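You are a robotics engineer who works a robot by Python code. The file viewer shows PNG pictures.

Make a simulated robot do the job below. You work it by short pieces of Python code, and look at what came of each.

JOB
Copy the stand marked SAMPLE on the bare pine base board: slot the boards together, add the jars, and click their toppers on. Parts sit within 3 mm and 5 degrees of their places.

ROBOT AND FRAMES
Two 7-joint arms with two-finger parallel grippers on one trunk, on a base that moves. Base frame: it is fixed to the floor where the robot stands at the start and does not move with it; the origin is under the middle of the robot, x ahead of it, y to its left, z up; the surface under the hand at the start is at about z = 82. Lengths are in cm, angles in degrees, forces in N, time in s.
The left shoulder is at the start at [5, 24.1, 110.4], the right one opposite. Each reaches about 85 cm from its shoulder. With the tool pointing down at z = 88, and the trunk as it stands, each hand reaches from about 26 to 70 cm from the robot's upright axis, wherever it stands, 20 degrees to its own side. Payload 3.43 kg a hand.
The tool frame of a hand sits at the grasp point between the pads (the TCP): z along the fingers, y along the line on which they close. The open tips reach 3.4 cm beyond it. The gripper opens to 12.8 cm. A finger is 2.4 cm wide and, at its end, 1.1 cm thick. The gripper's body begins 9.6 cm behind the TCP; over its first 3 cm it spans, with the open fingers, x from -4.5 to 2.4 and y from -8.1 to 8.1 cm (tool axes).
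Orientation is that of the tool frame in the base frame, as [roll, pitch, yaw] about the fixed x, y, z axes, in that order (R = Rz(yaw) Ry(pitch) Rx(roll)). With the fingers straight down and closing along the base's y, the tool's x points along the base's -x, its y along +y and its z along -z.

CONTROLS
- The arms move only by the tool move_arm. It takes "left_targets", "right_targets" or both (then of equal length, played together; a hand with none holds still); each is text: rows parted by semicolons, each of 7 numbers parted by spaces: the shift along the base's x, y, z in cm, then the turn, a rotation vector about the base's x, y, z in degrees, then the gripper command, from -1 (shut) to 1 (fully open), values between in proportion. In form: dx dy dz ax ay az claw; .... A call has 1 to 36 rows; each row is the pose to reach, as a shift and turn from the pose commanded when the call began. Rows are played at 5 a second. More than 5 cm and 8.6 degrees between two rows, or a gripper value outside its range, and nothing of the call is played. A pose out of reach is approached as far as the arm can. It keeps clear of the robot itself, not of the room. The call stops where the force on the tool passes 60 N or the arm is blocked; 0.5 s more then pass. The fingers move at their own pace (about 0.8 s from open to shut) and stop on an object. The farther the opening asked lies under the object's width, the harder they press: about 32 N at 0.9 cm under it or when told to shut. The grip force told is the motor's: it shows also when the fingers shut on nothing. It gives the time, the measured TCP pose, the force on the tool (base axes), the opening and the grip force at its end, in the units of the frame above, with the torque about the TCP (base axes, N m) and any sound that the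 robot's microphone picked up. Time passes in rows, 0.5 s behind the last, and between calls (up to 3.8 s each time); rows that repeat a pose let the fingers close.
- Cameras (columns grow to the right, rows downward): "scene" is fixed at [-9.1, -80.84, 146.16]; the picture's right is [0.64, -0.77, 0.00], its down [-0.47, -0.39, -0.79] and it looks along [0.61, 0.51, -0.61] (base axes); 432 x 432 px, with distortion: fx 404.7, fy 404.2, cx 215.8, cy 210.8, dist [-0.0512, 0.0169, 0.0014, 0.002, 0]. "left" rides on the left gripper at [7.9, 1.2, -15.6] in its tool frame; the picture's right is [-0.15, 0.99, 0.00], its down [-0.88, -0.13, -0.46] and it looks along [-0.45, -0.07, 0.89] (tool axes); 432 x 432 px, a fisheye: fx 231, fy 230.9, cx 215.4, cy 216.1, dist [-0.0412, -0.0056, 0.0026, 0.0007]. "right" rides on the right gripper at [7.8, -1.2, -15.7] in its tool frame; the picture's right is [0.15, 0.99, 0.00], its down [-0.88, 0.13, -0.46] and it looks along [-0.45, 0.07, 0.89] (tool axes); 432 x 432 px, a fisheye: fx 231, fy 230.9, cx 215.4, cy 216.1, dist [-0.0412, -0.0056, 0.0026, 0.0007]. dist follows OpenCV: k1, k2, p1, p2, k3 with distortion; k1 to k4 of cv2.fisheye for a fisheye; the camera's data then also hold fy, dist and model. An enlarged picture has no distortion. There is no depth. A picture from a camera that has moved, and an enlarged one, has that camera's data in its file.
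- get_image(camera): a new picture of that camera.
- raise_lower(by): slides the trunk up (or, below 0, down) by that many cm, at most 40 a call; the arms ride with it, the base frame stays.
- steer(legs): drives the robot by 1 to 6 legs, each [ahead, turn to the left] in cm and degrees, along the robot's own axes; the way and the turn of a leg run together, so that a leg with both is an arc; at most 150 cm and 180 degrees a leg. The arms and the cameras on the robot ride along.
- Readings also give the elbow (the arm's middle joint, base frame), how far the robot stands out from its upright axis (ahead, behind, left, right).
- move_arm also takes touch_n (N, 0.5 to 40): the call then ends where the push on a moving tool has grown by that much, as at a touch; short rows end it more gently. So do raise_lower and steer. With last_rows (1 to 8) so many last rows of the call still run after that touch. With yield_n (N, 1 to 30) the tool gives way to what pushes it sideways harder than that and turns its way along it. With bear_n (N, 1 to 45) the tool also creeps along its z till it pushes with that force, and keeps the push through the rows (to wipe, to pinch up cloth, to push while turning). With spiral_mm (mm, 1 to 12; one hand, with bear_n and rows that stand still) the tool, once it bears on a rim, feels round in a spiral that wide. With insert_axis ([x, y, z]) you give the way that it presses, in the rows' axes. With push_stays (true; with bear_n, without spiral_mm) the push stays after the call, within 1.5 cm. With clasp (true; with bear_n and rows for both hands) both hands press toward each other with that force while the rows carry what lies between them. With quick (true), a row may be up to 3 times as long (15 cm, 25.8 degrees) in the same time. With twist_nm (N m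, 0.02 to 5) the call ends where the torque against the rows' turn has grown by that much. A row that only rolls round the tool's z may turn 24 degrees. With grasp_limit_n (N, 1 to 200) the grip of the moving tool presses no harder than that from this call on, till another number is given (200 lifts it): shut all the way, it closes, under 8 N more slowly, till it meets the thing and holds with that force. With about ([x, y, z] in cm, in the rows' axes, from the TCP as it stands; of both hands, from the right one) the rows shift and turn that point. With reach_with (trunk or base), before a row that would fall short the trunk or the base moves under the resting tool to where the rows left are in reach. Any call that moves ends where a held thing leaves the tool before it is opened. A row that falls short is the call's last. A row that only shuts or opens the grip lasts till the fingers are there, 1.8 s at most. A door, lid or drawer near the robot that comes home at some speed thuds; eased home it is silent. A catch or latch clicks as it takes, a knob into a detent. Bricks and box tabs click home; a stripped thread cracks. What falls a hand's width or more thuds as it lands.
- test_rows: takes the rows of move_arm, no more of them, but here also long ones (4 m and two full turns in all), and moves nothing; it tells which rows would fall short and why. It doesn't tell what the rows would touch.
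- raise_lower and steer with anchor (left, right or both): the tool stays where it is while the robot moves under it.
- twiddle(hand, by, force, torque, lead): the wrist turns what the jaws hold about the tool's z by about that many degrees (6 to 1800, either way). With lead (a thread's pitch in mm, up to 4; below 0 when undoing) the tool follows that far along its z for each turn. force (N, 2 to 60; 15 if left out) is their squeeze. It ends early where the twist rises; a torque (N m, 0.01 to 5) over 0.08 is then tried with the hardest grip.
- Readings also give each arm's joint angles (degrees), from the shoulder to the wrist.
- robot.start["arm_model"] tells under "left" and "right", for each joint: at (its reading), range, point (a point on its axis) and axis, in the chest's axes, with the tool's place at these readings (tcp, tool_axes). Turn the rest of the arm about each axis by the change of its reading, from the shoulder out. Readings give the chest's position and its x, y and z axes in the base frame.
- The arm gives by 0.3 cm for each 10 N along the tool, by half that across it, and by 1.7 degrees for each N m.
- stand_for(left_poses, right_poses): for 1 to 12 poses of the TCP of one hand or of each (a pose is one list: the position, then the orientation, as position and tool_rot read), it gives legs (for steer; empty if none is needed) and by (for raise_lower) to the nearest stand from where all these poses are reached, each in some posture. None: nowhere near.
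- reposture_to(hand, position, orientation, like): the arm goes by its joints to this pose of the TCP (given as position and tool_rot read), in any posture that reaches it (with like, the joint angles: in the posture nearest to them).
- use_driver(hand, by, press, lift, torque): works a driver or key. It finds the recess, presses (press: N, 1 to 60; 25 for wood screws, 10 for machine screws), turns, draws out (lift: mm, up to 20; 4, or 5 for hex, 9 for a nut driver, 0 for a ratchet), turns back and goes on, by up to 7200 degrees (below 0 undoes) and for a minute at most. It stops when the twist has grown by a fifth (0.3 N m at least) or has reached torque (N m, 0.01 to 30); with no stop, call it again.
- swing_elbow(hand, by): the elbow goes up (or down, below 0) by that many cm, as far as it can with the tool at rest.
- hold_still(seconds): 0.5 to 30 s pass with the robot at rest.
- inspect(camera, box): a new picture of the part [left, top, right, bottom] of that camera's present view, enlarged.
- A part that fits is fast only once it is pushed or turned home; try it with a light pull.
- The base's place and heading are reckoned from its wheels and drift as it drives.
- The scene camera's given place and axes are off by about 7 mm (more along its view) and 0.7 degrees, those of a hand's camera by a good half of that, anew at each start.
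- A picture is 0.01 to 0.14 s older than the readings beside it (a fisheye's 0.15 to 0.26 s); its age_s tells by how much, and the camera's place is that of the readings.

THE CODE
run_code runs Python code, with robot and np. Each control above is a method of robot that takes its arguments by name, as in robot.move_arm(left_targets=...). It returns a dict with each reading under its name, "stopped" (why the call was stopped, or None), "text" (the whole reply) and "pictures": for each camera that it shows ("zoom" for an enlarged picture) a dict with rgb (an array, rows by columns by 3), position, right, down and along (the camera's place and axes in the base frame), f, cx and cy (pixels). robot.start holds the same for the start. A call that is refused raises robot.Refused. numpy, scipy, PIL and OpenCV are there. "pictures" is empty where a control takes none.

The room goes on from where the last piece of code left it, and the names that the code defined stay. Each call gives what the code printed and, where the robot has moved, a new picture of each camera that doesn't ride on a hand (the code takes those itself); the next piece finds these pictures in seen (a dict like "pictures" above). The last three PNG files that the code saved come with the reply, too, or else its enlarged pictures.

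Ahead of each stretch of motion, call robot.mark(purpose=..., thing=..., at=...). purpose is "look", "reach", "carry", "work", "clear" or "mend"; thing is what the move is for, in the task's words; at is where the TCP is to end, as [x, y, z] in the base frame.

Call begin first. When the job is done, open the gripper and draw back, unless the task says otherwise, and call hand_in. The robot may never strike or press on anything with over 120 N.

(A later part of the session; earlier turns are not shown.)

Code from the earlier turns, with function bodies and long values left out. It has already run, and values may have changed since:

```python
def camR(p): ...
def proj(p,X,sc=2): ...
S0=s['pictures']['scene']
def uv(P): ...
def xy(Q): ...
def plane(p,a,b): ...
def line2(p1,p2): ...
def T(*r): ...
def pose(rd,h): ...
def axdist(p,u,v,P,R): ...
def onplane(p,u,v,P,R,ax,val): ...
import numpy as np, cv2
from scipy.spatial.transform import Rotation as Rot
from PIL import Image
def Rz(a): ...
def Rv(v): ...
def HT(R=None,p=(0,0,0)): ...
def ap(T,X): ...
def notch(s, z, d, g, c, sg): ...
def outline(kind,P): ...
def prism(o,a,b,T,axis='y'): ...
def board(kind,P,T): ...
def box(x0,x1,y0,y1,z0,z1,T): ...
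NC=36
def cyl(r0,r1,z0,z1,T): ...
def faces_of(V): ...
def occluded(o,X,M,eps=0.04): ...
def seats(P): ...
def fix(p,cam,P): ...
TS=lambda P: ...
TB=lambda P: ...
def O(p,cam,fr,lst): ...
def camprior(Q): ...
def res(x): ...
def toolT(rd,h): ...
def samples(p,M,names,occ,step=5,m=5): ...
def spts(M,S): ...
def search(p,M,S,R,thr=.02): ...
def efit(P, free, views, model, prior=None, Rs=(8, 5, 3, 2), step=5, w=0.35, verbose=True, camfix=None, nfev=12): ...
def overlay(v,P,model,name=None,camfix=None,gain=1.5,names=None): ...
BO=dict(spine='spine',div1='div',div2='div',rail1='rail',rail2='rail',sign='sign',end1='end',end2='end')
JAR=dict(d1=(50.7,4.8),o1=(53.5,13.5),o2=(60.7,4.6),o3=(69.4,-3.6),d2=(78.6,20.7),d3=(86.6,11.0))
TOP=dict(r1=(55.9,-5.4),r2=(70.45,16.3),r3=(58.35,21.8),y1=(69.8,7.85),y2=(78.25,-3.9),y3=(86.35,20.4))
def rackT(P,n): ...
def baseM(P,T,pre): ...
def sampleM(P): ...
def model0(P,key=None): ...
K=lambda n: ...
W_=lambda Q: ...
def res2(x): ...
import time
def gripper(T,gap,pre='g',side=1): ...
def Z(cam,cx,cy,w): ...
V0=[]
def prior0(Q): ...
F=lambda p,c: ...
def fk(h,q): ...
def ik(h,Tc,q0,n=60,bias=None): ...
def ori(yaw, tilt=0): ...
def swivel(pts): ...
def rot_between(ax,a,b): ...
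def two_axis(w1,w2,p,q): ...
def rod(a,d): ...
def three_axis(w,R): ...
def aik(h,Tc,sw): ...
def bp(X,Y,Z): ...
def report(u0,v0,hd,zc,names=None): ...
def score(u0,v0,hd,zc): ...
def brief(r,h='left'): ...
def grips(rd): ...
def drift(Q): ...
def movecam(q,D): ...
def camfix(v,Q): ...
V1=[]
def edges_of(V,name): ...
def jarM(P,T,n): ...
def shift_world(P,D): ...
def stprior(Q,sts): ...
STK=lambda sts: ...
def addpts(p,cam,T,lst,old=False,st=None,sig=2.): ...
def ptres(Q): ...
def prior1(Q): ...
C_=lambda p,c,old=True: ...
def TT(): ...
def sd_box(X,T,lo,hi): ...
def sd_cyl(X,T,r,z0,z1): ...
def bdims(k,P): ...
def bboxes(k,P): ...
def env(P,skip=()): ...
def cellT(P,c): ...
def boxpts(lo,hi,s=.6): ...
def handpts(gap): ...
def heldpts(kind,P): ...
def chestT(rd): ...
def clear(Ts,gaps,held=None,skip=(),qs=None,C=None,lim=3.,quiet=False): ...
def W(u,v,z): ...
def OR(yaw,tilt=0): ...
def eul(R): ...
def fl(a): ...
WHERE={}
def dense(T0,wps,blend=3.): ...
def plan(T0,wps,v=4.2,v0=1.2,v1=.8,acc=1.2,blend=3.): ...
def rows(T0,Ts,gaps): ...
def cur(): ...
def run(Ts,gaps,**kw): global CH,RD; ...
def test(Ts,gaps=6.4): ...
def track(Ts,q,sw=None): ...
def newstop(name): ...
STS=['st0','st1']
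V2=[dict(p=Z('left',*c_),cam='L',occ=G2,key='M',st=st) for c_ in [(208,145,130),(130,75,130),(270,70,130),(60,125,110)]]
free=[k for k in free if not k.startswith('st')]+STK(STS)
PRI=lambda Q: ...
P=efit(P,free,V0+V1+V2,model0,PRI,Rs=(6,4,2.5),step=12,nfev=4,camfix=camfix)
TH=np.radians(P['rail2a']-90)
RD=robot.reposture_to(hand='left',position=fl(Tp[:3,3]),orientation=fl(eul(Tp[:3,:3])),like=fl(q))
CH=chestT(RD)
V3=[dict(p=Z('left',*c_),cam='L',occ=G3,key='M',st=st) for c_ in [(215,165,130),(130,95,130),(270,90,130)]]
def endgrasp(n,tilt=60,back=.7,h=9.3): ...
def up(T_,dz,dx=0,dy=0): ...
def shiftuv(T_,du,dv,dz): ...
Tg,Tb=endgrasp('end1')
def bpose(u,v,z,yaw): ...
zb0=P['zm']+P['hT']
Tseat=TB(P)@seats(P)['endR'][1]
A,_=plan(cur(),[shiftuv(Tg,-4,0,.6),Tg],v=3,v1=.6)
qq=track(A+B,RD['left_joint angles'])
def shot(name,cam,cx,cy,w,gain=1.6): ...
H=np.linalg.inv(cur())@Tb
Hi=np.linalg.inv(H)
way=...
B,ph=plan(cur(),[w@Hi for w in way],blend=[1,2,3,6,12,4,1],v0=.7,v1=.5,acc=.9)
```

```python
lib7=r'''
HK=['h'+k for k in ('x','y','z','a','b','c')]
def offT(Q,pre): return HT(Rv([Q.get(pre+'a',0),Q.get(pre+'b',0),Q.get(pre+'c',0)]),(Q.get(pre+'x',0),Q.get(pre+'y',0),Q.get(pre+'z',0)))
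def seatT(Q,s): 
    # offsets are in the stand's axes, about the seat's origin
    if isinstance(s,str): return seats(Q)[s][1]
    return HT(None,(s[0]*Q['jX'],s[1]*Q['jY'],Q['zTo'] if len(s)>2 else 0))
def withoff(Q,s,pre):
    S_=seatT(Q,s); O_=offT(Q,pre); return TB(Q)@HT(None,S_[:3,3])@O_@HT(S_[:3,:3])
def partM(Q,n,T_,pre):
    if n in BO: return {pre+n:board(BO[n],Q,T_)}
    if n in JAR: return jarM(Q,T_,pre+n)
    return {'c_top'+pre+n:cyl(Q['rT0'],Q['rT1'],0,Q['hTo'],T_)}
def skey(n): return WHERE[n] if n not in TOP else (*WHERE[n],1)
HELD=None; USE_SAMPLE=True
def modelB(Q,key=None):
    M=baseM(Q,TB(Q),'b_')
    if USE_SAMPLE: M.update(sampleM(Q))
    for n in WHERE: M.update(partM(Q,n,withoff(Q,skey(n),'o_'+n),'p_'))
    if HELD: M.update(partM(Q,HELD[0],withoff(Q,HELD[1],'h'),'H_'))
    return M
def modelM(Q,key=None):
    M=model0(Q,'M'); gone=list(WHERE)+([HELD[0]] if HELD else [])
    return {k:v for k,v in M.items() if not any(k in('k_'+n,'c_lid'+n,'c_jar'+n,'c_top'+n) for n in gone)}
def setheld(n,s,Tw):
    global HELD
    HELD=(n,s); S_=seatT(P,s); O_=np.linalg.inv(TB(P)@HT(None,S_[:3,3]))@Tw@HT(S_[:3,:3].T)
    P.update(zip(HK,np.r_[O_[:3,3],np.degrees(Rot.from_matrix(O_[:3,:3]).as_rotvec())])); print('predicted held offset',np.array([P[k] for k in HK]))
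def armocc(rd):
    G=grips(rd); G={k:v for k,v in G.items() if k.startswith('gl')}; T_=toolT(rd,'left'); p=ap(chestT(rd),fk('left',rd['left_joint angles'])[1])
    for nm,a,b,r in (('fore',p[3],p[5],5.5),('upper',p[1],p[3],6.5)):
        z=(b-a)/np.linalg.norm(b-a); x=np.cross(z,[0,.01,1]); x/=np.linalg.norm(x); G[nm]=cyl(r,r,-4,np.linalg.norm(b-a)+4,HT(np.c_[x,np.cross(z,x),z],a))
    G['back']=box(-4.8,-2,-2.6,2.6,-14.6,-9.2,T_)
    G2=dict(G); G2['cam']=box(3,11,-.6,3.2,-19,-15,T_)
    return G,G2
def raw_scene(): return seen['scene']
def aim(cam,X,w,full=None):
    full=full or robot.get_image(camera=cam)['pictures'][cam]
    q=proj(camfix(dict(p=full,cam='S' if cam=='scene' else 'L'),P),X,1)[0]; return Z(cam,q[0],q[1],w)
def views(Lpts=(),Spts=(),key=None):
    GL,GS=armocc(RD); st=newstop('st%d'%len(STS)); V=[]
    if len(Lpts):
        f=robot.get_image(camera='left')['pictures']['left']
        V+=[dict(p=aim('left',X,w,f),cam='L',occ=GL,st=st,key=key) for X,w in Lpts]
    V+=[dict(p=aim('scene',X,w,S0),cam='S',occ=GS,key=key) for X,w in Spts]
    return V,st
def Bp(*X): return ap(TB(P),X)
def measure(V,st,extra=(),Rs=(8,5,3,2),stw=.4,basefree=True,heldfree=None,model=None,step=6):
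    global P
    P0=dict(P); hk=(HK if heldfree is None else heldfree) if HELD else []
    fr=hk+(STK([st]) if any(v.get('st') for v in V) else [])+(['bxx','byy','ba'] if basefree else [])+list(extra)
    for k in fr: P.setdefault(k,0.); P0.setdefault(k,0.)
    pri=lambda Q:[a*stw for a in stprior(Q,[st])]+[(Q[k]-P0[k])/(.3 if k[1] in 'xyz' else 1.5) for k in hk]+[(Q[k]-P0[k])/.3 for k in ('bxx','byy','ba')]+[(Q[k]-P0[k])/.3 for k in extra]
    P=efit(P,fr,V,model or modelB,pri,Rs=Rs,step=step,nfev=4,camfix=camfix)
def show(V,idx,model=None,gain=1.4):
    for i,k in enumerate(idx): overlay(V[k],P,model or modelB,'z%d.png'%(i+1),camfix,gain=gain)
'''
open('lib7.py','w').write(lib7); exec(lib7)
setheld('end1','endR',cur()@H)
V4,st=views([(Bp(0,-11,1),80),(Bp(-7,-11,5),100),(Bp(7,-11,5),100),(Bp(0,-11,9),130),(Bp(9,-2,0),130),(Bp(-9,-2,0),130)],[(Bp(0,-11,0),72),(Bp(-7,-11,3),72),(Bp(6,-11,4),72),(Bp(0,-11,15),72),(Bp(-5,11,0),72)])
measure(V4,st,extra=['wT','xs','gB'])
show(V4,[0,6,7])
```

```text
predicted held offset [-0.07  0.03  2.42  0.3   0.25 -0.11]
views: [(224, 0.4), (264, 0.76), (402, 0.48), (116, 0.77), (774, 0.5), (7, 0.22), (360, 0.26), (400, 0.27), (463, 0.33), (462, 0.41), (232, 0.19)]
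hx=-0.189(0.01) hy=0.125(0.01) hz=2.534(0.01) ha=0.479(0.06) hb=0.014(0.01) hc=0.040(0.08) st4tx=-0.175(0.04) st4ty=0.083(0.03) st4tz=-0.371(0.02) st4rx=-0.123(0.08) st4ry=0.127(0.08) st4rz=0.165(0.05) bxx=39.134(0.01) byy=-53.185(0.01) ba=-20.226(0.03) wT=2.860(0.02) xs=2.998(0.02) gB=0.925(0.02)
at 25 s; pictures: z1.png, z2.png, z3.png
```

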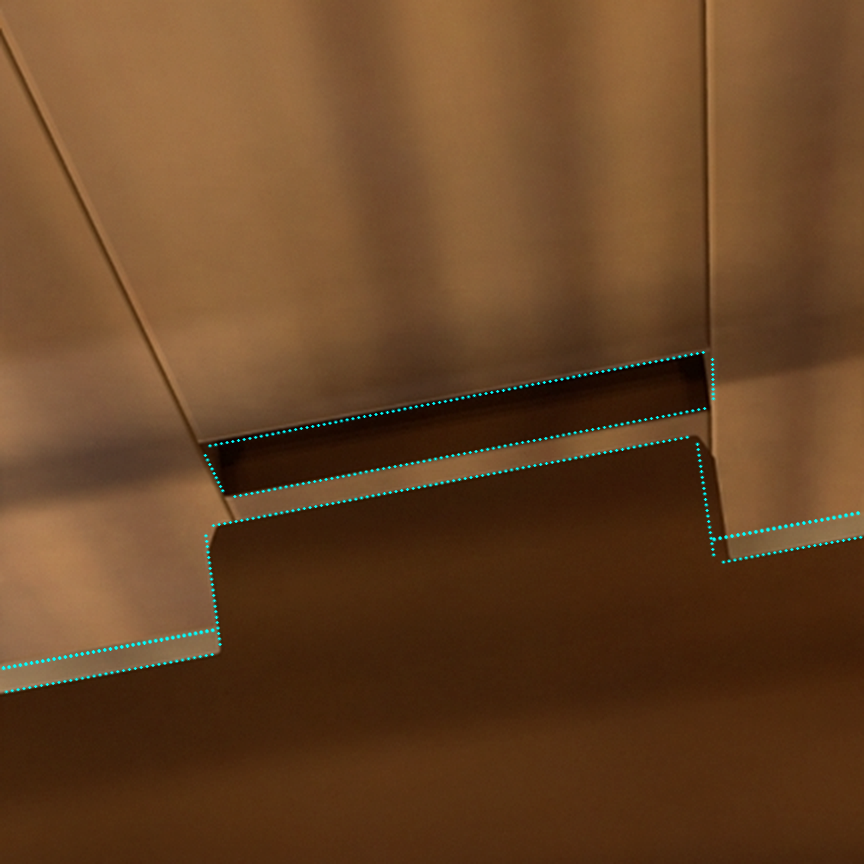

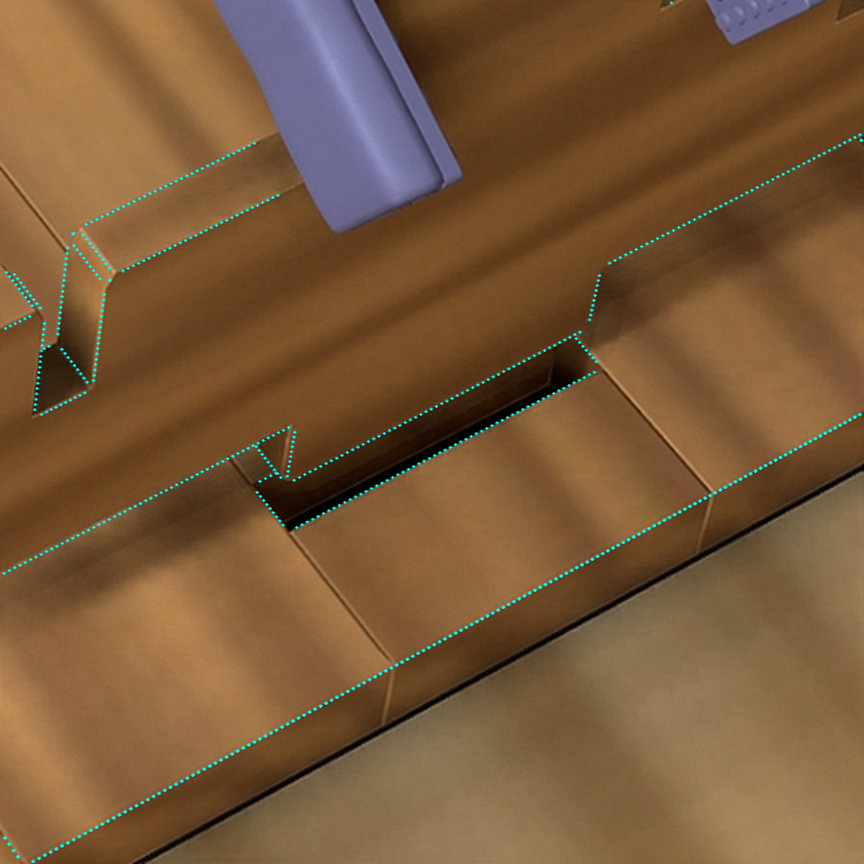

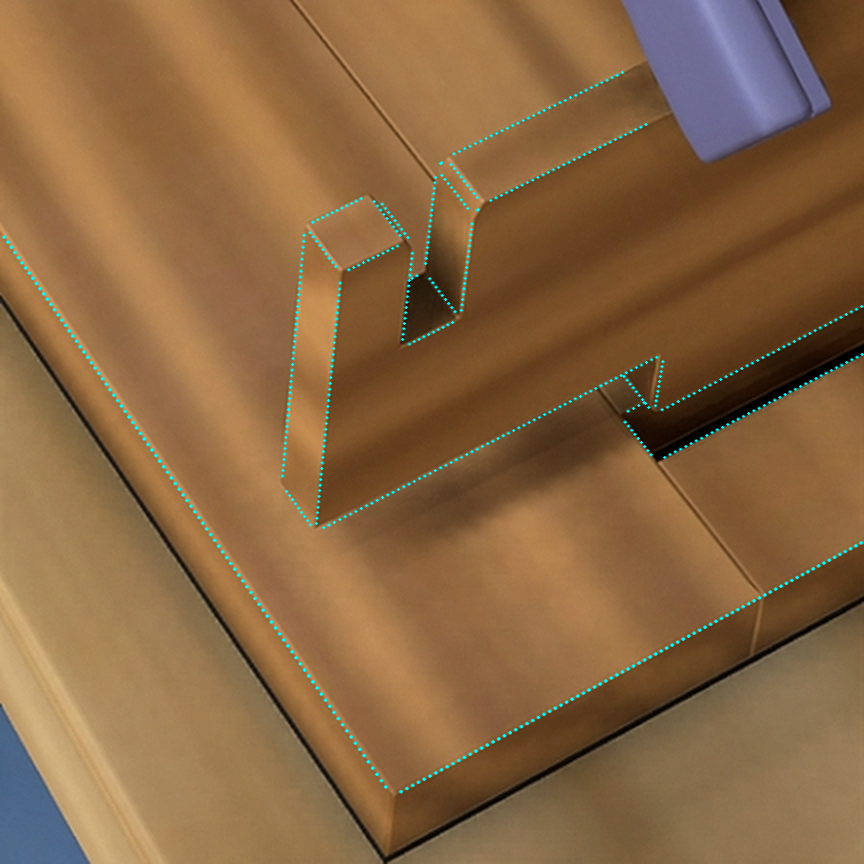

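```python
_outline=outline
def outline(kind,P):
    o=_outline(kind,P)
    if kind=='end':
        c=P['cT']; o=o[:2]+[(-P['wT'],-P['hT']+c*1.4),(-P['wT']+c,-P['hT']),(P['wT']-c,-P['hT']),(P['wT'],-P['hT']+c*1.4)]+o[4:]
    return o
P['cT']=.15; P['wT']=2.93
P['hx']+=.07
for k in STK([st]): P[k]=0.
measure(V4,st,extra=['wT','xs','gB','hT','wE','wU'],Rs=(12,8,5,3,2),stw=1.)
show(V4,[0,1,2])
```

```text
views: [(208, 0.55), (246, 1.93), (384, 0.78), (113, 0.83), (445, 0.94), (6, 0.76), (347, 0.22), (390, 0.23), (437, 0.31), (411, 0.39), (232, 0.18)]
hx=-0.123(0.01) hy=0.120(0.01) hz=2.499(0.01) ha=0.121(0.07) hb=0.012(0.01) hc=0.010(0.09) st4tx=-0.056(0.02) st4ty=0.039(0.02) st4tz=-0.156(0.02) st4rx=0.053(0.05) st4ry=-0.037(0.05) st4rz=0.051(0.04) bxx=39.133(0.01) byy=-53.187(0.01) ba=-20.221(0.03) wT=2.988(0.02) xs=2.982(0.02) gB=0.919(0.02) hT=1.454(0.01) wE=9.026(0.01) wU=2.912(0.01)
at 25 s; pictures: z1.png, z2.png, z3.png
```

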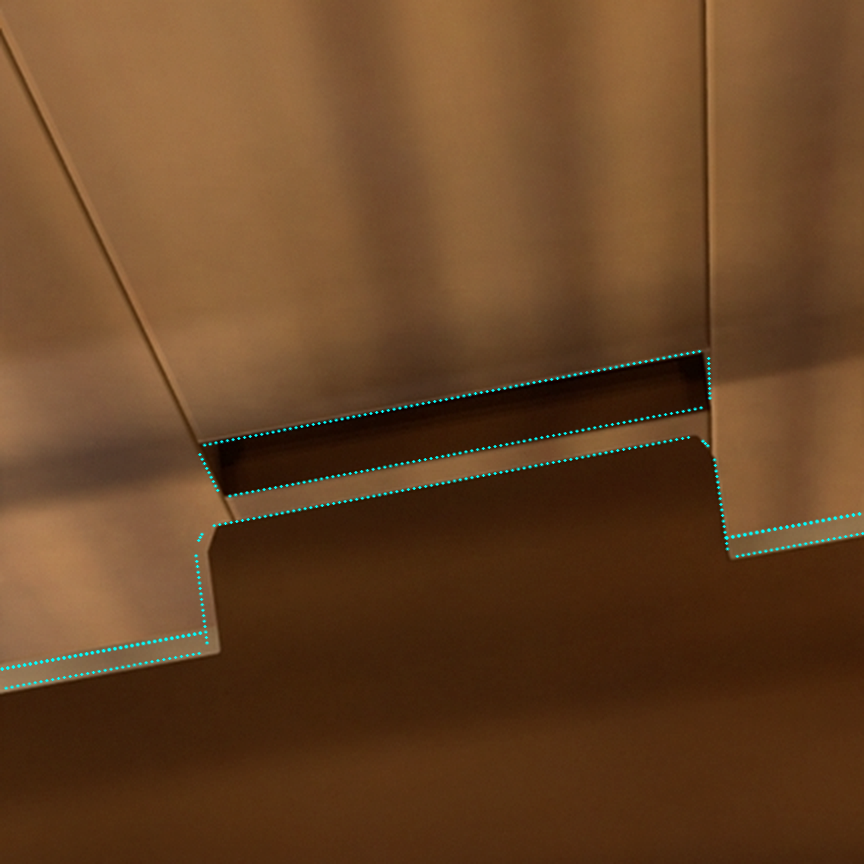

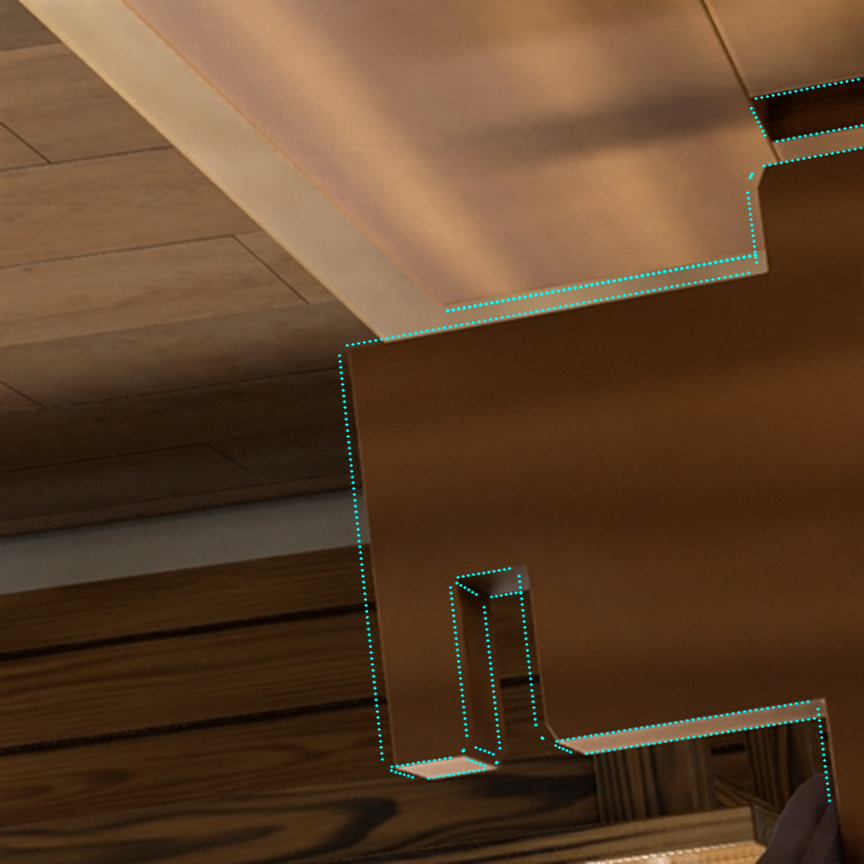

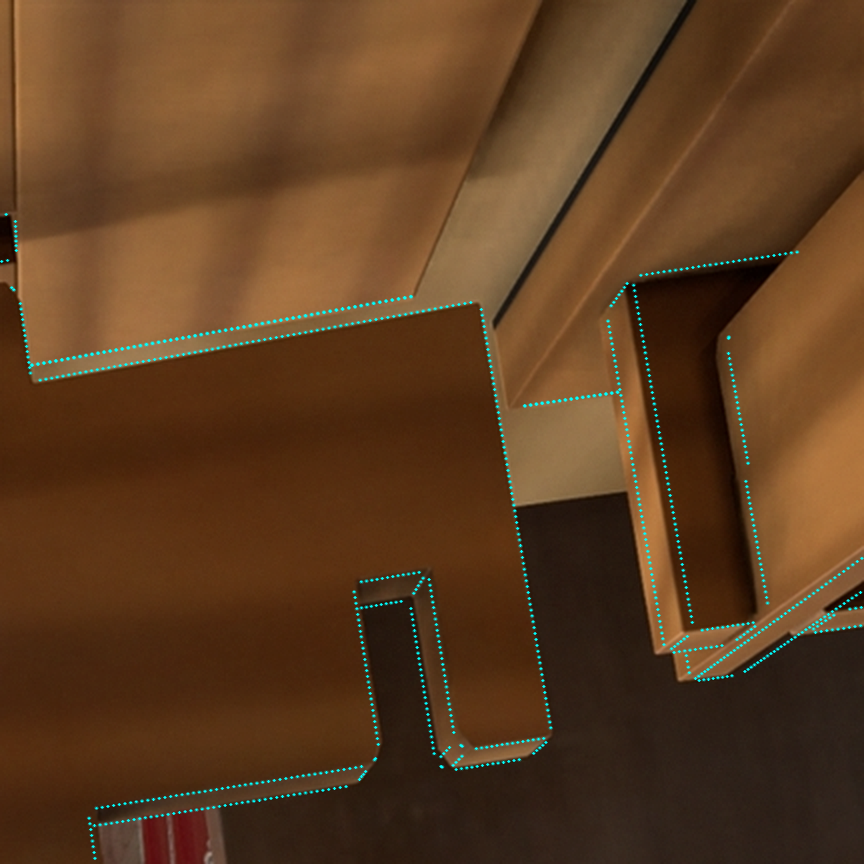

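```python
lib8=r'''
def samples(p,M,names,occ,step=5,m=5):
    o=np.array(p['position']); S=[]; Rc=camR(p)
    lim=np.array([[(m-p['cx'])/p['f'],(431-m-p['cx'])/p['f']],[(m-p['cy'])/p['f'],(431-m-p['cy'])/p['f']]])
    NP=np.array([[1,0,-lim[0,0]],[-1,0,lim[0,1]],[0,1,-lim[1,0]],[0,-1,lim[1,1]]])
    for nm in names:
        V=M[nm]; C=(V-o)@Rc; G=C@NP.T
        if (G<0).all(0).any(): continue
        E=edges_of(V,nm)
        if nm.startswith('c_'):
            n=NC; c=V[:n].mean(0); rad=V[:n]-c; s=np.einsum('ij,ij->i',rad,V[:n]-o)/np.linalg.norm(rad,axis=1)
            k=[i if abs(s[i])<abs(s[(i+1)%n]) else (i+1)%n for i in range(n) if s[i]*s[(i+1)%n]<0]
            if k: E=np.r_[E,[[i,i+n] for i in k]]
        for i,j in E:
            a,b=0.,1.
            for g0,g1 in zip(G[i],G[j]):
                if g0<0 and g1<0: a,b=1,0; break
                if g0<0: a=max(a,g0/(g0-g1))
                elif g1<0: b=min(b,g0/(g0-g1))
            if a>=b: continue
            A=C[i]+(C[j]-C[i])*a; B=C[i]+(C[j]-C[i])*b
            if min(A[2],B[2])<.5: continue
            L=p['f']*np.linalg.norm(A[:2]/A[2]-B[:2]/B[2])
            if nm.startswith('c_') and abs(i-j)!=NC:
                if not a<.5<b: continue
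                S.append((nm,i,j,.5)); continue
            if L<7: continue
            n=max(1,int(L/step)); s=(3+(L-6)*(np.arange(n)+.5)/n)/L
            f=s*A[2]/(s*A[2]+(1-s)*B[2]); S+=[(nm,i,j,a+(b-a)*x) for x in f]
    if not S: return []
    X=np.array([M[n][i]*(1-f)+M[n][j]*f for n,i,j,f in S])
    ok=~occluded(o,X,{**M,**occ})
    return [s for s,k in zip(S,ok) if k]
'''
open('lib8.py','w').write(lib8); exec(lib8)
P.update(wE=8.985,wT=2.92,hT=1.5,wU=2.92,xs=2.99,gB=.95)
for k in STK([st]): P[k]=0.
P['hx']=-.07;P['hz']=2.52
measure(V4[:6],st,Rs=(12,8,5,3,2),stw=.3,basefree=False)
show(V4,[0,1,4])
```

```text
views: [(228, 0.27), (340, 0.33), (597, 0.41), (118, 0.42), (908, 0.33), (182, 0.14)]
hx=-0.072(0.01) hy=0.239(0.02) hz=2.624(0.01) ha=-0.458(0.20) hb=0.015(0.01) hc=0.774(0.12) st4tx=-0.227(0.02) st4ty=0.147(0.01) st4tz=-0.413(0.02) st4rx=-0.031(0.05) st4ry=0.475(0.05) st4rz=-0.014(0.04)
at 25 s; pictures: z1.png, z2.png, z3.png
```

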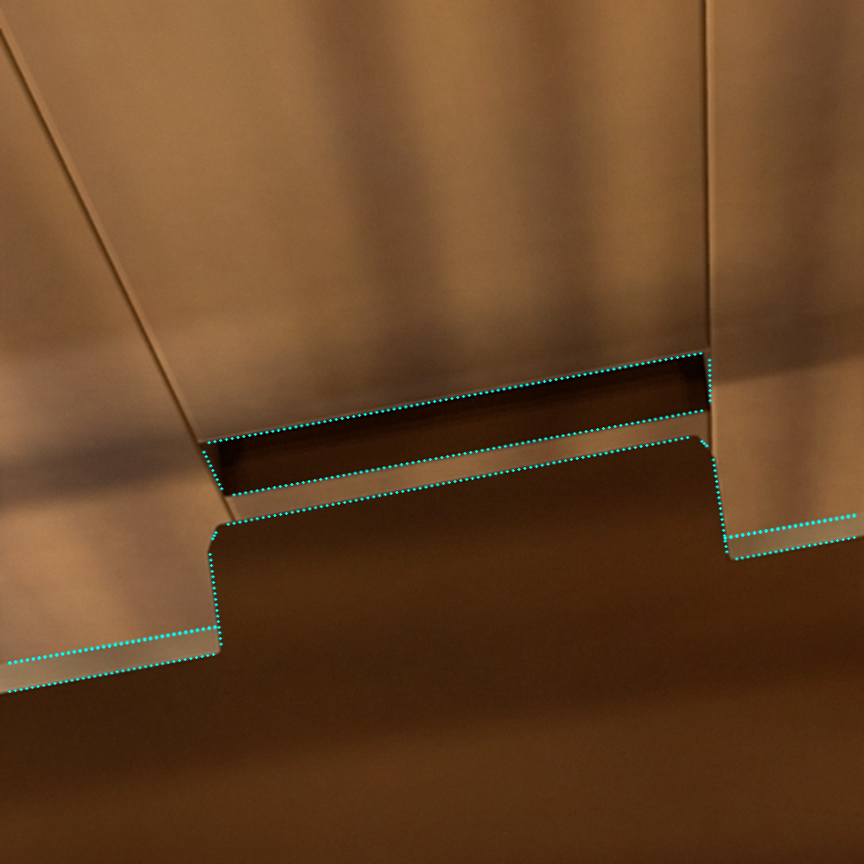

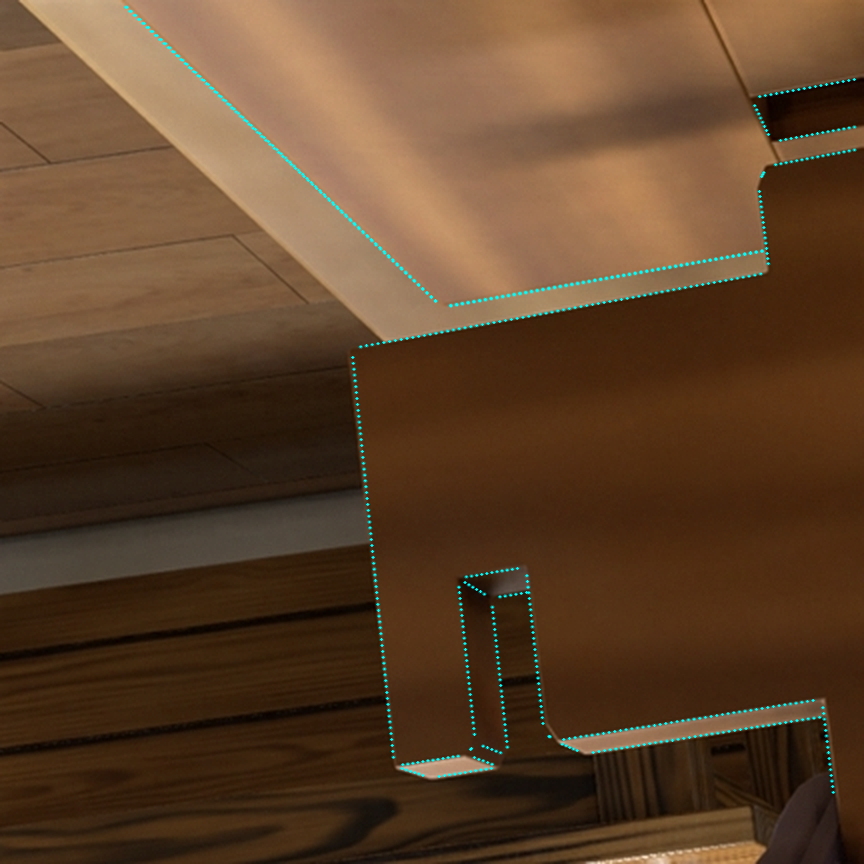

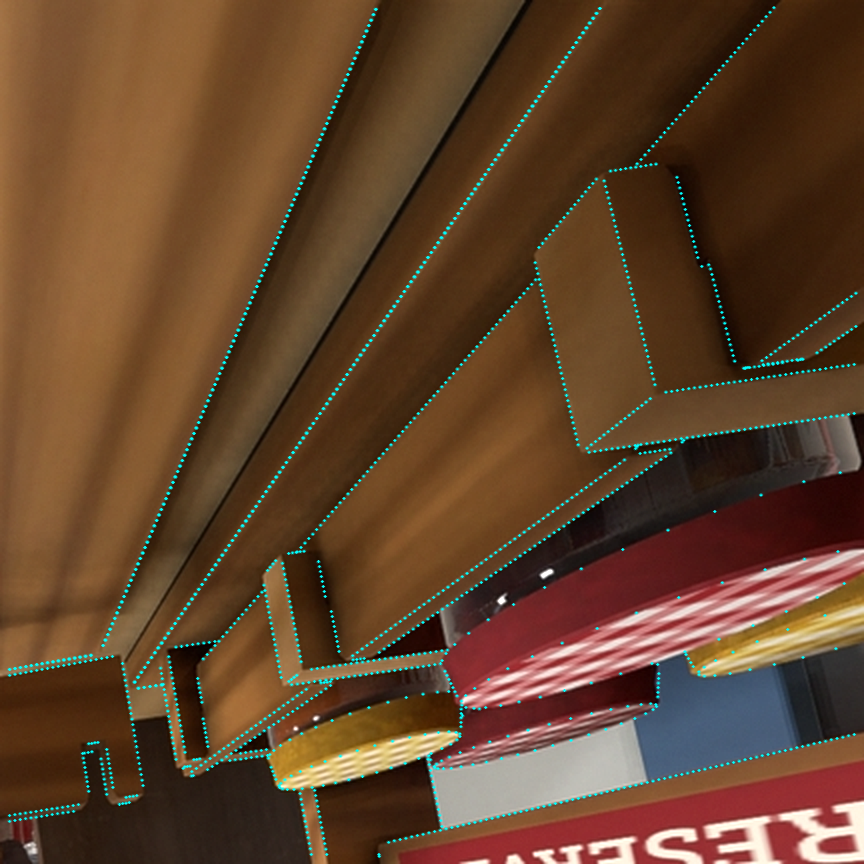

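```python
rd4=RD; TL4=toolT(rd4,'left')
g4=aim('scene',ap(TL4,[0,0,-9]),80,S0)
def dots(p,cam,X,name,gain=1.8,**kw):
    im=np.clip(np.array(Image.fromarray(p['rgb']).resize((864,864),Image.LANCZOS))*float(gain),0,255).astype(np.uint8).copy()
    q=proj(camfix(dict(p=p,cam=cam,**kw),P),X)
    for u,w in q: cv2.circle(im,(int(u*16),int(w*16)),30,(0,255,255),-1,cv2.LINE_AA,4)
    Image.fromarray(im).save(name); return q
BLK=lambda Q:np.array([[a*Q['xb'],b*Q['yb'],z] for a in(1,-1) for b in (1,-1) for z in (Q['zb'],Q['zt'])])
print(np.c_[BLK(P),dots(g4,'S',ap(TL4,BLK(P)),'z1.png')])
```

```text
[[  2.29   6.36  -9.66 671.7  319.94]
 [  2.29   6.36 -11.51 619.71 225.11]
 [  2.29  -6.36  -9.66  29.09 571.07]
 [  2.29  -6.36 -11.51 -21.3  467.6 ]
 [ -2.29   6.36  -9.66 789.71 211.95]
 [ -2.29   6.36 -11.51 733.83 112.59]
 [ -2.29  -6.36  -9.66 116.37 470.48]
 [ -2.29  -6.36 -11.51  62.16 361.57]]
at 25 s; pictures: z1.png
```

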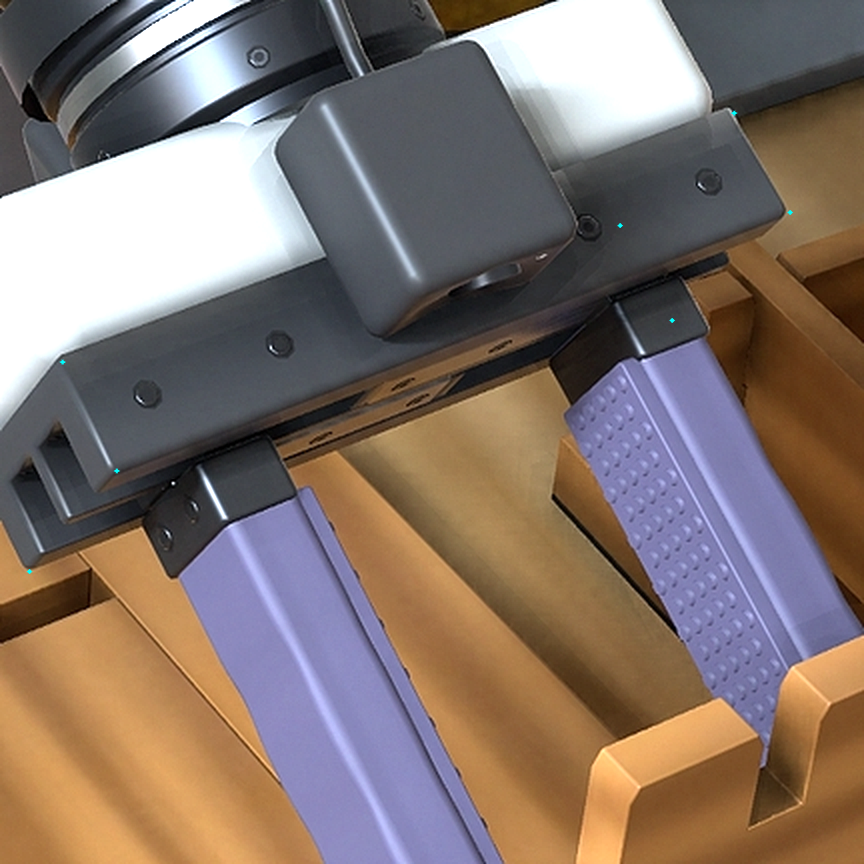

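```python
addpts(g4,'S',TL4,[('-xb,-yb,zt',(62,356)),('-xb,-yb,zb',(114,469)),('-xb,yb,zt',(730,109)),('-xb,yb,zb',(786,209)),('xb,-yb,zb',(31,568))],sig=3)
for v in V4: v['key']='H4'
def modelAll(Q,key=None):
    if key=='H4': return modelB(Q)
    return model0(Q,key)
P['Lf']=0.; P['Sf']=0.
def camfix(v,Q):
    q=fix(v['p'],v['cam'],Q)
    if v['cam']=='S' or v.get('old'): q=movecam(q,drift(Q))
    st=v.get('st')
    if st and st+'tx' in Q: q=fix(q,st,Q)
    q['f']=q['f']*(1+Q.get(v['cam']+'f',0)/100)
    if 'fy' in q: q['fy']=q['fy']*(1+Q.get(v['cam']+'f',0)/100)
    return q
VA=[v for v in V0 if v['cam']!='R']+[v for v in V1 if v['cam']!='R']+V2+V3+V4
free=[k for k in free if not k.startswith('st') and not k.startswith('R')]+STK(STS)+HK+['Lf','Sf']
PRI=lambda Q:prior1(Q)+stprior(Q,STS)+ptres(Q)+[Q['Lf']/1.,Q['Sf']/1.]
t0=time.time(); P=efit(P,free,VA,modelAll,PRI,Rs=(5,3,2.5),step=12,nfev=4,camfix=camfix); print(time.time()-t0)
print(np.array(ptres(P)))
```

```text
views: [(434, 0.29), (303, 0.25), (385, 0.27), (299, 0.29), (376, 0.25), (142, 0.16), (171, 0.35), (150, 0.21), (117, 0.14), (366, 0.29), (409, 0.23), (230, 0.16), (219, 0.18), (338, 0.26), (127, 0.22), (55, 0.17), (113, 0.27), (92, 0.18), (304, 0.54), (529, 0.34), (126, 0.21), (129, 0.27), (109, 0.18), (129, 0.18), (103, 0.2), (278, 0.17), (508, 0.2), (441, 0.15), (273, 0.14), (550, 0.19), (394, 0.22), (461, 0.26), (361, 0.27), (308, 0.47), (546, 0.29), (287, 0.47), (534, 0.28), (341, 0.46), (337, 0.48), (291, 0.39), (111, 0.3), (155, 0.72), (291, 0.49), (56, 0.52), (520, 0.83), (42, 2.95), (154, 0.3), (176, 0.32), (210, 0.39), (191, 0.39), (109, 0.12)]
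sx=58.752(0.03) sy=-65.349(0.04) sa=-23.257(0.05) bxx=39.066(0.02) byy=-53.269(0.03) ba=-20.247(0.04) z0=83.683(0.04) zm=82.939(0.04) Dx=0.410(0.05) Dy=0.150(0.05) Da=0.667(0.06) rJ=2.814(0.01) t=0.884(0.01) g=0.989(0.01) c=0.145(0.02) c2=0.170(0.04) gB=0.949(0.01) bx=9.520(0.01) by=14.019(0.01) hb=0.011(2.24) yE=10.963(0.01) wE=8.998(0.01) hE=5.993(0.01) wU=2.930(0.01) hU=15.035(0.02) xR=7.311(0.01) lR=13.015(0.02) hR=4.769(0.01) zR=1.266(0.02) yD=3.655(0.01) lD=9.008(0.01) hD=4.176(0.02) zD=1.877(0.02) lG=13.004(0.02) hG=4.464(0.01) zG=11.590(0.02) xs=2.997(0.02) dE=2.496(0.03) wT=2.932(0.02) hT=1.512(0.01) dU=2.021(0.07) dGb=1.489(0.14) dRb=2.293(0.05) dRt=2.173(0.03) dDb=2.012(0.04) dDt=2.002(0.04) dSb=1.771(0.12) lS=10.033(0.08) hS=3.756(0.05) zS=2.293(0.06) hJ=7.902(0.02) rL=2.555(0.01) hL=1.096(0.02) rT0=2.988(0.01) rT1=2.785(0.01) hTo=1.413(0.01) zTo=6.951(0.02) jX=3.658(0.01) jY=7.309(0.01) Stx=0.717(0.09) Sty=0.014(0.06) Stz=-0.106(0.12) Srx=0.132(0.02) Sry=-0.279(0.05) Srz=0.141(0.04) Ltx=0.510(0.01) Lty=0.659(0.02) Ltz=-0.216(0.03) Lrx=0.102(0.04) Lry=-0.089(0.04) Lrz=0.482(0.03) spinex=60.892(0.06) spiney=12.341(0.07) spinea=66.772(0.12) div1x=65.567(0.04) div1y=10.309(0.04) div1a=66.747(0.12) div2x=70.281(0.04) div2y=8.302(0.03) div2a=66.780(0.08) rail1x=74.978(0.05) rail1y=6.291(0.03) rail1a=66.775(0.08) rail2x=79.675(0.05) rail2y=4.279(0.03) rail2a=66.745(0.08) signx=84.374(0.06) signy=2.269(0.05) signa=66.756(0.10) end1x=89.085(0.05) end1y=0.269(0.04) end1a=66.755(0.12) end2x=93.764(0.06) end2y=-1.758(0.05) end2a=66.762(0.20) d1x=48.287(0.03) d1y=-17.308(0.03) o1x=54.275(0.03) o1y=-10.408(0.03) o2x=57.037(0.03) o2y=-21.620(0.03) o3x=61.389(0.03) o3y=-32.654(0.03) d2x=79.388(0.05) d2y=-14.354(0.04) d3x=82.761(0.06) d3y=-26.295(0.04) r1x=48.658(0.03) r1y=-28.686(0.03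) r2x=70.596(0.04) r2y=-14.706(0.03) r3x=62.603(0.04) r3y=-3.808(0.03) y1x=66.570(0.04) y1y=-22.368(0.03) y2x=69.425(0.04) y2y=-36.261(0.04) y3x=86.733(0.06) y3y=-17.326(0.05) xb=2.291(0.02) yb=6.383(0.02) zb=-9.684(0.04) zt=-11.557(0.04) xp=1.146(0.03) zp=3.279(0.07) st0tx=-0.016(0.04) st0ty=-0.002(0.03) st0tz=-0.024(0.03) st0rx=-0.025(0.05) st0ry=-0.118(0.05) st0rz=0.007(0.05) st1tx=-0.048(0.03) st1ty=-0.009(0.03) st1tz=0.010(0.03) st1rx=0.060(0.04) st1ry=-0.032(0.04) st1rz=0.023(0.04) st2tx=-0.072(0.03) st2ty=-0.101(0.03) st2tz=0.090(0.03) st2rx=0.082(0.05) st2ry=-0.029(0.04) st2rz=-0.079(0.04) st3tx=0.018(0.03) st3ty=0.000(0.03) st3tz=-0.078(0.03) st3rx=-0.050(0.05) st3ry=-0.031(0.04) st3rz=0.075(0.04) st4tx=-0.039(0.03) st4ty=0.071(0.03) st4tz=-0.125(0.03) st4rx=-0.042(0.05) st4ry=0.076(0.05) st4rz=-0.023(0.04) hx=0.006(0.02) hy=0.143(0.01) hz=2.553(0.01) ha=-0.452(0.12) hb=0.011(2.24) hc=0.481(0.12) Lf=-0.111(0.09) Sf=-0.121(0.13)
78.3835985660553
[ 0.04 -0.41  0.03  0.22  0.19 -1.08 -0.5  -0.91 -1.46  0.15  0.57 -1.1   0.67 -0.63  0.69 -1.05  0.1  -0.9  -0.72  2.84  0.14  0.44  0.05  1.11  0.49  0.24
  0.81 -0.11  0.69 -0.29 -1.13 -0.09  0.76  0.74  2.06  0.01  1.56 -0.66 -0.41  0.44 -0.01  1.3  -0.5   0.43  0.41  0.09  0.46  1.55  0.31  0.53 -1.04  0.46
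 -0.19 -0.69  0.24 -0.26  0.31 -0.29 -1.57 -0.23 -1.21]
at 25 s; pictures: none, as the robot has not moved
```

```python
lib7=lib7.replace("HK=['h'+k","HK=['H'+k").replace("withoff(Q,HELD[1],'h')","withoff(Q,HELD[1],'H')")
open('lib7.py','w').write(lib7); old=[P[k] for k in HK]; oldHK=HK; exec(lib7); HELD=('end1','endR')
P.update(zip(HK,old)); P['hb']=1.747; P['Lf']=P['Sf']=0.
free=[k for k in dict.fromkeys(free) if k not in oldHK+['Lf','Sf']]+['hb']+HK
t0=time.time(); P=efit(P,free,VA,modelAll,PRI,Rs=(8,5,3,2.5),step=12,nfev=4,camfix=camfix); print(time.time()-t0)
show(V4,[0,4,5])
```

```text
views: [(411, 0.24), (307, 0.25), (385, 0.27), (301, 0.24), (376, 0.25), (103, 0.18), (124, 0.34), (132, 0.14), (120, 0.08), (364, 0.29), (408, 0.22), (230, 0.15), (219, 0.18), (336, 0.26), (128, 0.18), (55, 0.15), (113, 0.26), (92, 0.19), (281, 0.32), (508, 0.3), (86, 0.23), (86, 0.22), (74, 0.19), (90, 0.21), (89, 0.3), (278, 0.15), (507, 0.19), (441, 0.15), (272, 0.13), (548, 0.18), (394, 0.22), (462, 0.23), (360, 0.26), (308, 0.44), (546, 0.31), (287, 0.42), (534, 0.3), (342, 0.45), (367, 0.4), (291, 0.32), (97, 0.31), (120, 0.57), (254, 0.39), (53, 0.41), (470, 0.85), (13, 2.63), (152, 0.33), (170, 0.27), (201, 0.39), (180, 0.41), (85, 0.1)]
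sx=58.747(0.03) sy=-65.324(0.04) sa=-23.248(0.04) bxx=39.063(0.02) byy=-53.249(0.03) ba=-20.249(0.04) z0=83.687(0.04) zm=82.952(0.04) Dx=0.416(0.05) Dy=0.161(0.05) Da=0.674(0.06) rJ=2.813(0.01) t=0.887(0.01) g=0.988(0.01) c=0.142(0.02) c2=0.181(0.05) gB=0.949(0.01) bx=9.515(0.01) by=14.019(0.01) yE=10.964(0.01) wE=8.994(0.01) hE=5.992(0.01) wU=2.925(0.01) hU=15.021(0.02) xR=7.307(0.01) lR=13.011(0.02) hR=4.766(0.01) zR=1.259(0.02) yD=3.655(0.01) lD=9.008(0.01) hD=4.172(0.01) zD=1.878(0.02) lG=13.006(0.02) hG=4.463(0.01) zG=11.586(0.02) xs=2.997(0.02) dE=2.507(0.03) wT=2.928(0.02) hT=1.507(0.01) dU=2.016(0.07) dGb=1.491(0.14) dRb=2.292(0.05) dRt=2.172(0.03) dDb=2.013(0.03) dDt=2.006(0.04) dSb=1.773(0.12) lS=10.022(0.08) hS=3.752(0.05) zS=2.289(0.06) hJ=7.900(0.02) rL=2.554(0.01) hL=1.096(0.02) rT0=2.987(0.01) rT1=2.784(0.01) hTo=1.412(0.01) zTo=6.947(0.02) jX=3.656(0.01) jY=7.309(0.01) Stx=0.740(0.09) Sty=0.010(0.06) Stz=-0.193(0.08) Srx=0.133(0.02) Sry=-0.301(0.05) Srz=0.159(0.04) Ltx=0.518(0.01) Lty=0.661(0.02) Ltz=-0.242(0.03) Lrx=0.113(0.04) Lry=-0.120(0.04) Lrz=0.484(0.03) spinex=60.875(0.06) spiney=12.337(0.07) spinea=66.770(0.12) div1x=65.557(0.04) div1y=10.313(0.04) div1a=66.692(0.12) div2x=70.256(0.04) div2y=8.312(0.03) div2a=66.795(0.08) rail1x=74.953(0.04) rail1y=6.298(0.03) rail1a=66.777(0.08) rail2x=79.646(0.05) rail2y=4.285(0.03) rail2a=66.740(0.07) signx=84.332(0.06) signy=2.269(0.05) signa=66.755(0.10) end1x=89.044(0.05) end1y=0.271(0.04) end1a=66.758(0.13) end2x=93.715(0.06) end2y=-1.756(0.05) end2a=66.751(0.21) d1x=48.280(0.03) d1y=-17.288(0.03) o1x=54.266(0.03) o1y=-10.391(0.03) o2x=57.026(0.03) o2y=-21.603(0.03) o3x=61.372(0.03) o3y=-32.636(0.03) d2x=79.356(0.05) d2y=-14.342(0.04) d3x=82.718(0.06) d3y=-26.282(0.04) r1x=48.650(0.03) r1y=-28.667(0.03) r2x=70.570(0.04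) r2y=-14.695(0.03) r3x=62.581(0.04) r3y=-3.799(0.03) y1x=66.548(0.04) y1y=-22.355(0.03) y2x=69.399(0.04) y2y=-36.241(0.04) y3x=86.686(0.06) y3y=-17.318(0.05) xb=2.293(0.02) yb=6.386(0.02) zb=-9.697(0.04) zt=-11.571(0.03) xp=1.147(0.03) zp=3.280(0.07) st0tx=-0.015(0.04) st0ty=-0.002(0.03) st0tz=-0.026(0.03) st0rx=-0.019(0.05) st0ry=-0.110(0.04) st0rz=0.008(0.05) st1tx=-0.035(0.03) st1ty=-0.016(0.03) st1tz=-0.009(0.03) st1rx=0.062(0.04) st1ry=-0.012(0.04) st1rz=0.006(0.04) st2tx=-0.078(0.03) st2ty=-0.102(0.03) st2tz=0.104(0.03) st2rx=0.095(0.04) st2ry=-0.023(0.04) st2rz=-0.098(0.04) st3tx=0.015(0.03) st3ty=0.000(0.03) st3tz=-0.096(0.03) st3rx=-0.068(0.05) st3ry=-0.037(0.04) st3rz=0.085(0.04) st4tx=-0.033(0.03) st4ty=0.058(0.03) st4tz=-0.110(0.03) st4rx=-0.037(0.05) st4ry=0.049(0.05) st4rz=-0.002(0.05) hb=1.748(0.01) Hx=0.021(0.02) Hy=0.130(0.01) Hz=2.539(0.01) Ha=-0.538(0.12) Hb=0.163(0.08) Hc=0.061(0.13)
102.10524487495422
at 25 s; pictures: z1.png, z2.png, z3.png
```

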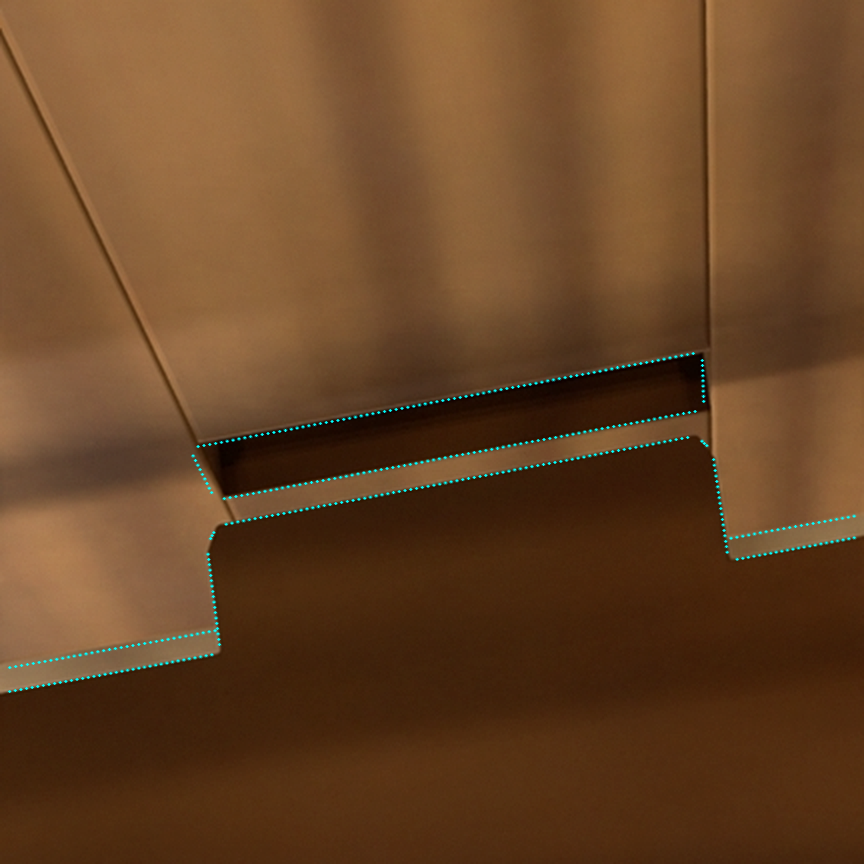

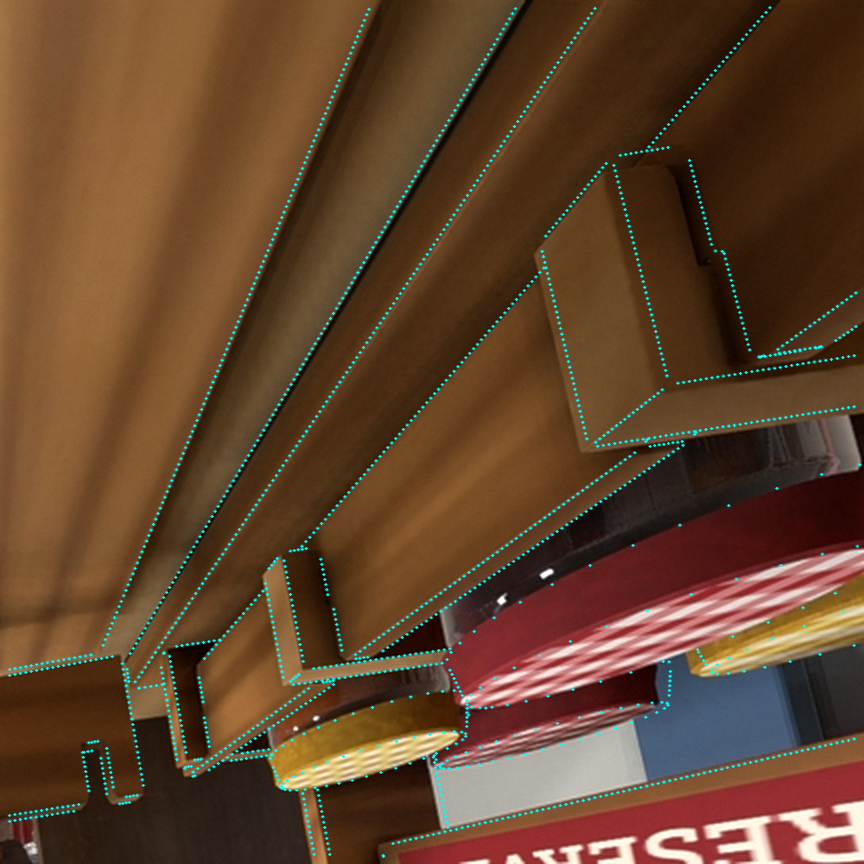

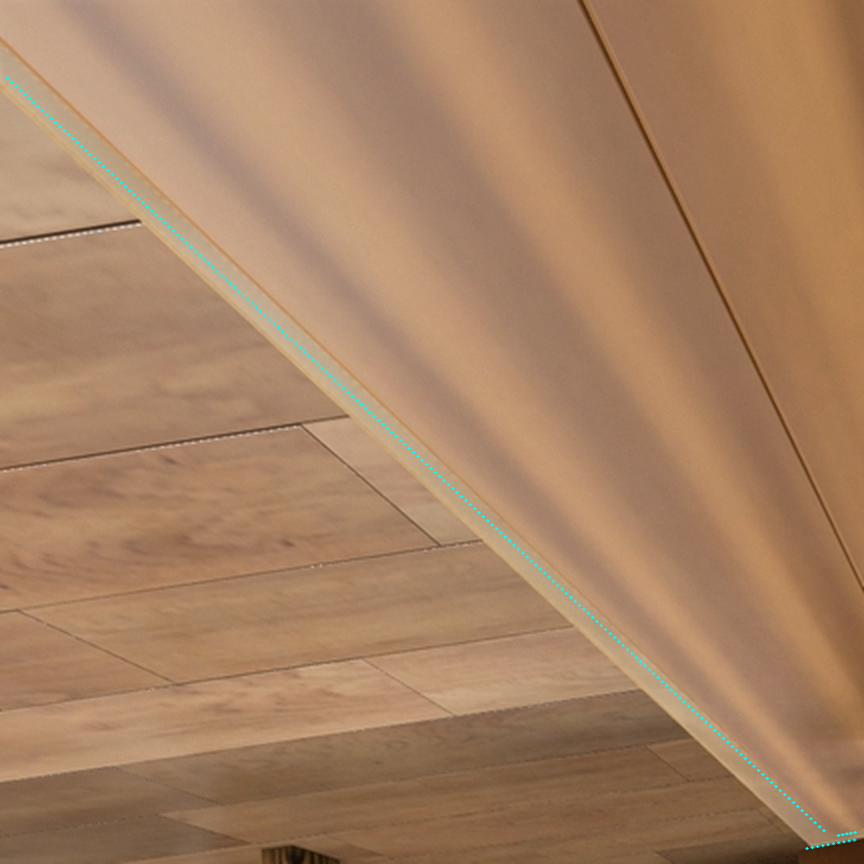

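```python
P.update(st4tx=-.2,st4ty=.14,st4tz=-.33,st4rx=0,st4ry=.4,st4rz=0,Hx=-.07)
measure(V4[:6],'st4',Rs=(10,6,4,3,2),stw=.2,basefree=False)
measure(V4,'st4',Rs=(4,3,2),stw=.2,basefree=True)
show(V4,[0,4,6])
```

```text
views: [(203, 0.15), (283, 0.27), (522, 0.32), (107, 0.27), (843, 0.33), (93, 0.12)]
Hx=-0.075(0.01) Hy=0.255(0.02) Hz=2.644(0.01) Ha=-0.253(0.20) Hb=0.247(0.10) Hc=0.367(0.18) st4tx=-0.254(0.03) st4ty=0.197(0.02) st4tz=-0.250(0.02) st4rx=0.021(0.06) st4ry=0.440(0.06) st4rz=-0.037(0.05)
views: [(204, 0.19), (283, 0.29), (522, 0.41), (106, 0.32), (842, 0.33), (93, 0.11), (234, 0.23), (311, 0.14), (384, 0.23), (367, 0.33), (175, 0.14)]
Hx=-0.068(0.01) Hy=0.259(0.01) Hz=2.643(0.01) Ha=0.093(0.09) Hb=0.449(0.06) Hc=-0.021(0.08) st4tx=-0.246(0.03) st4ty=0.198(0.02) st4tz=-0.246(0.01) st4rx=0.023(0.05) st4ry=0.434(0.05) st4rz=-0.052(0.04) bxx=39.062(0.01) byy=-53.255(0.01) ba=-20.253(0.03)
at 25 s; pictures: z1.png, z2.png, z3.png
```

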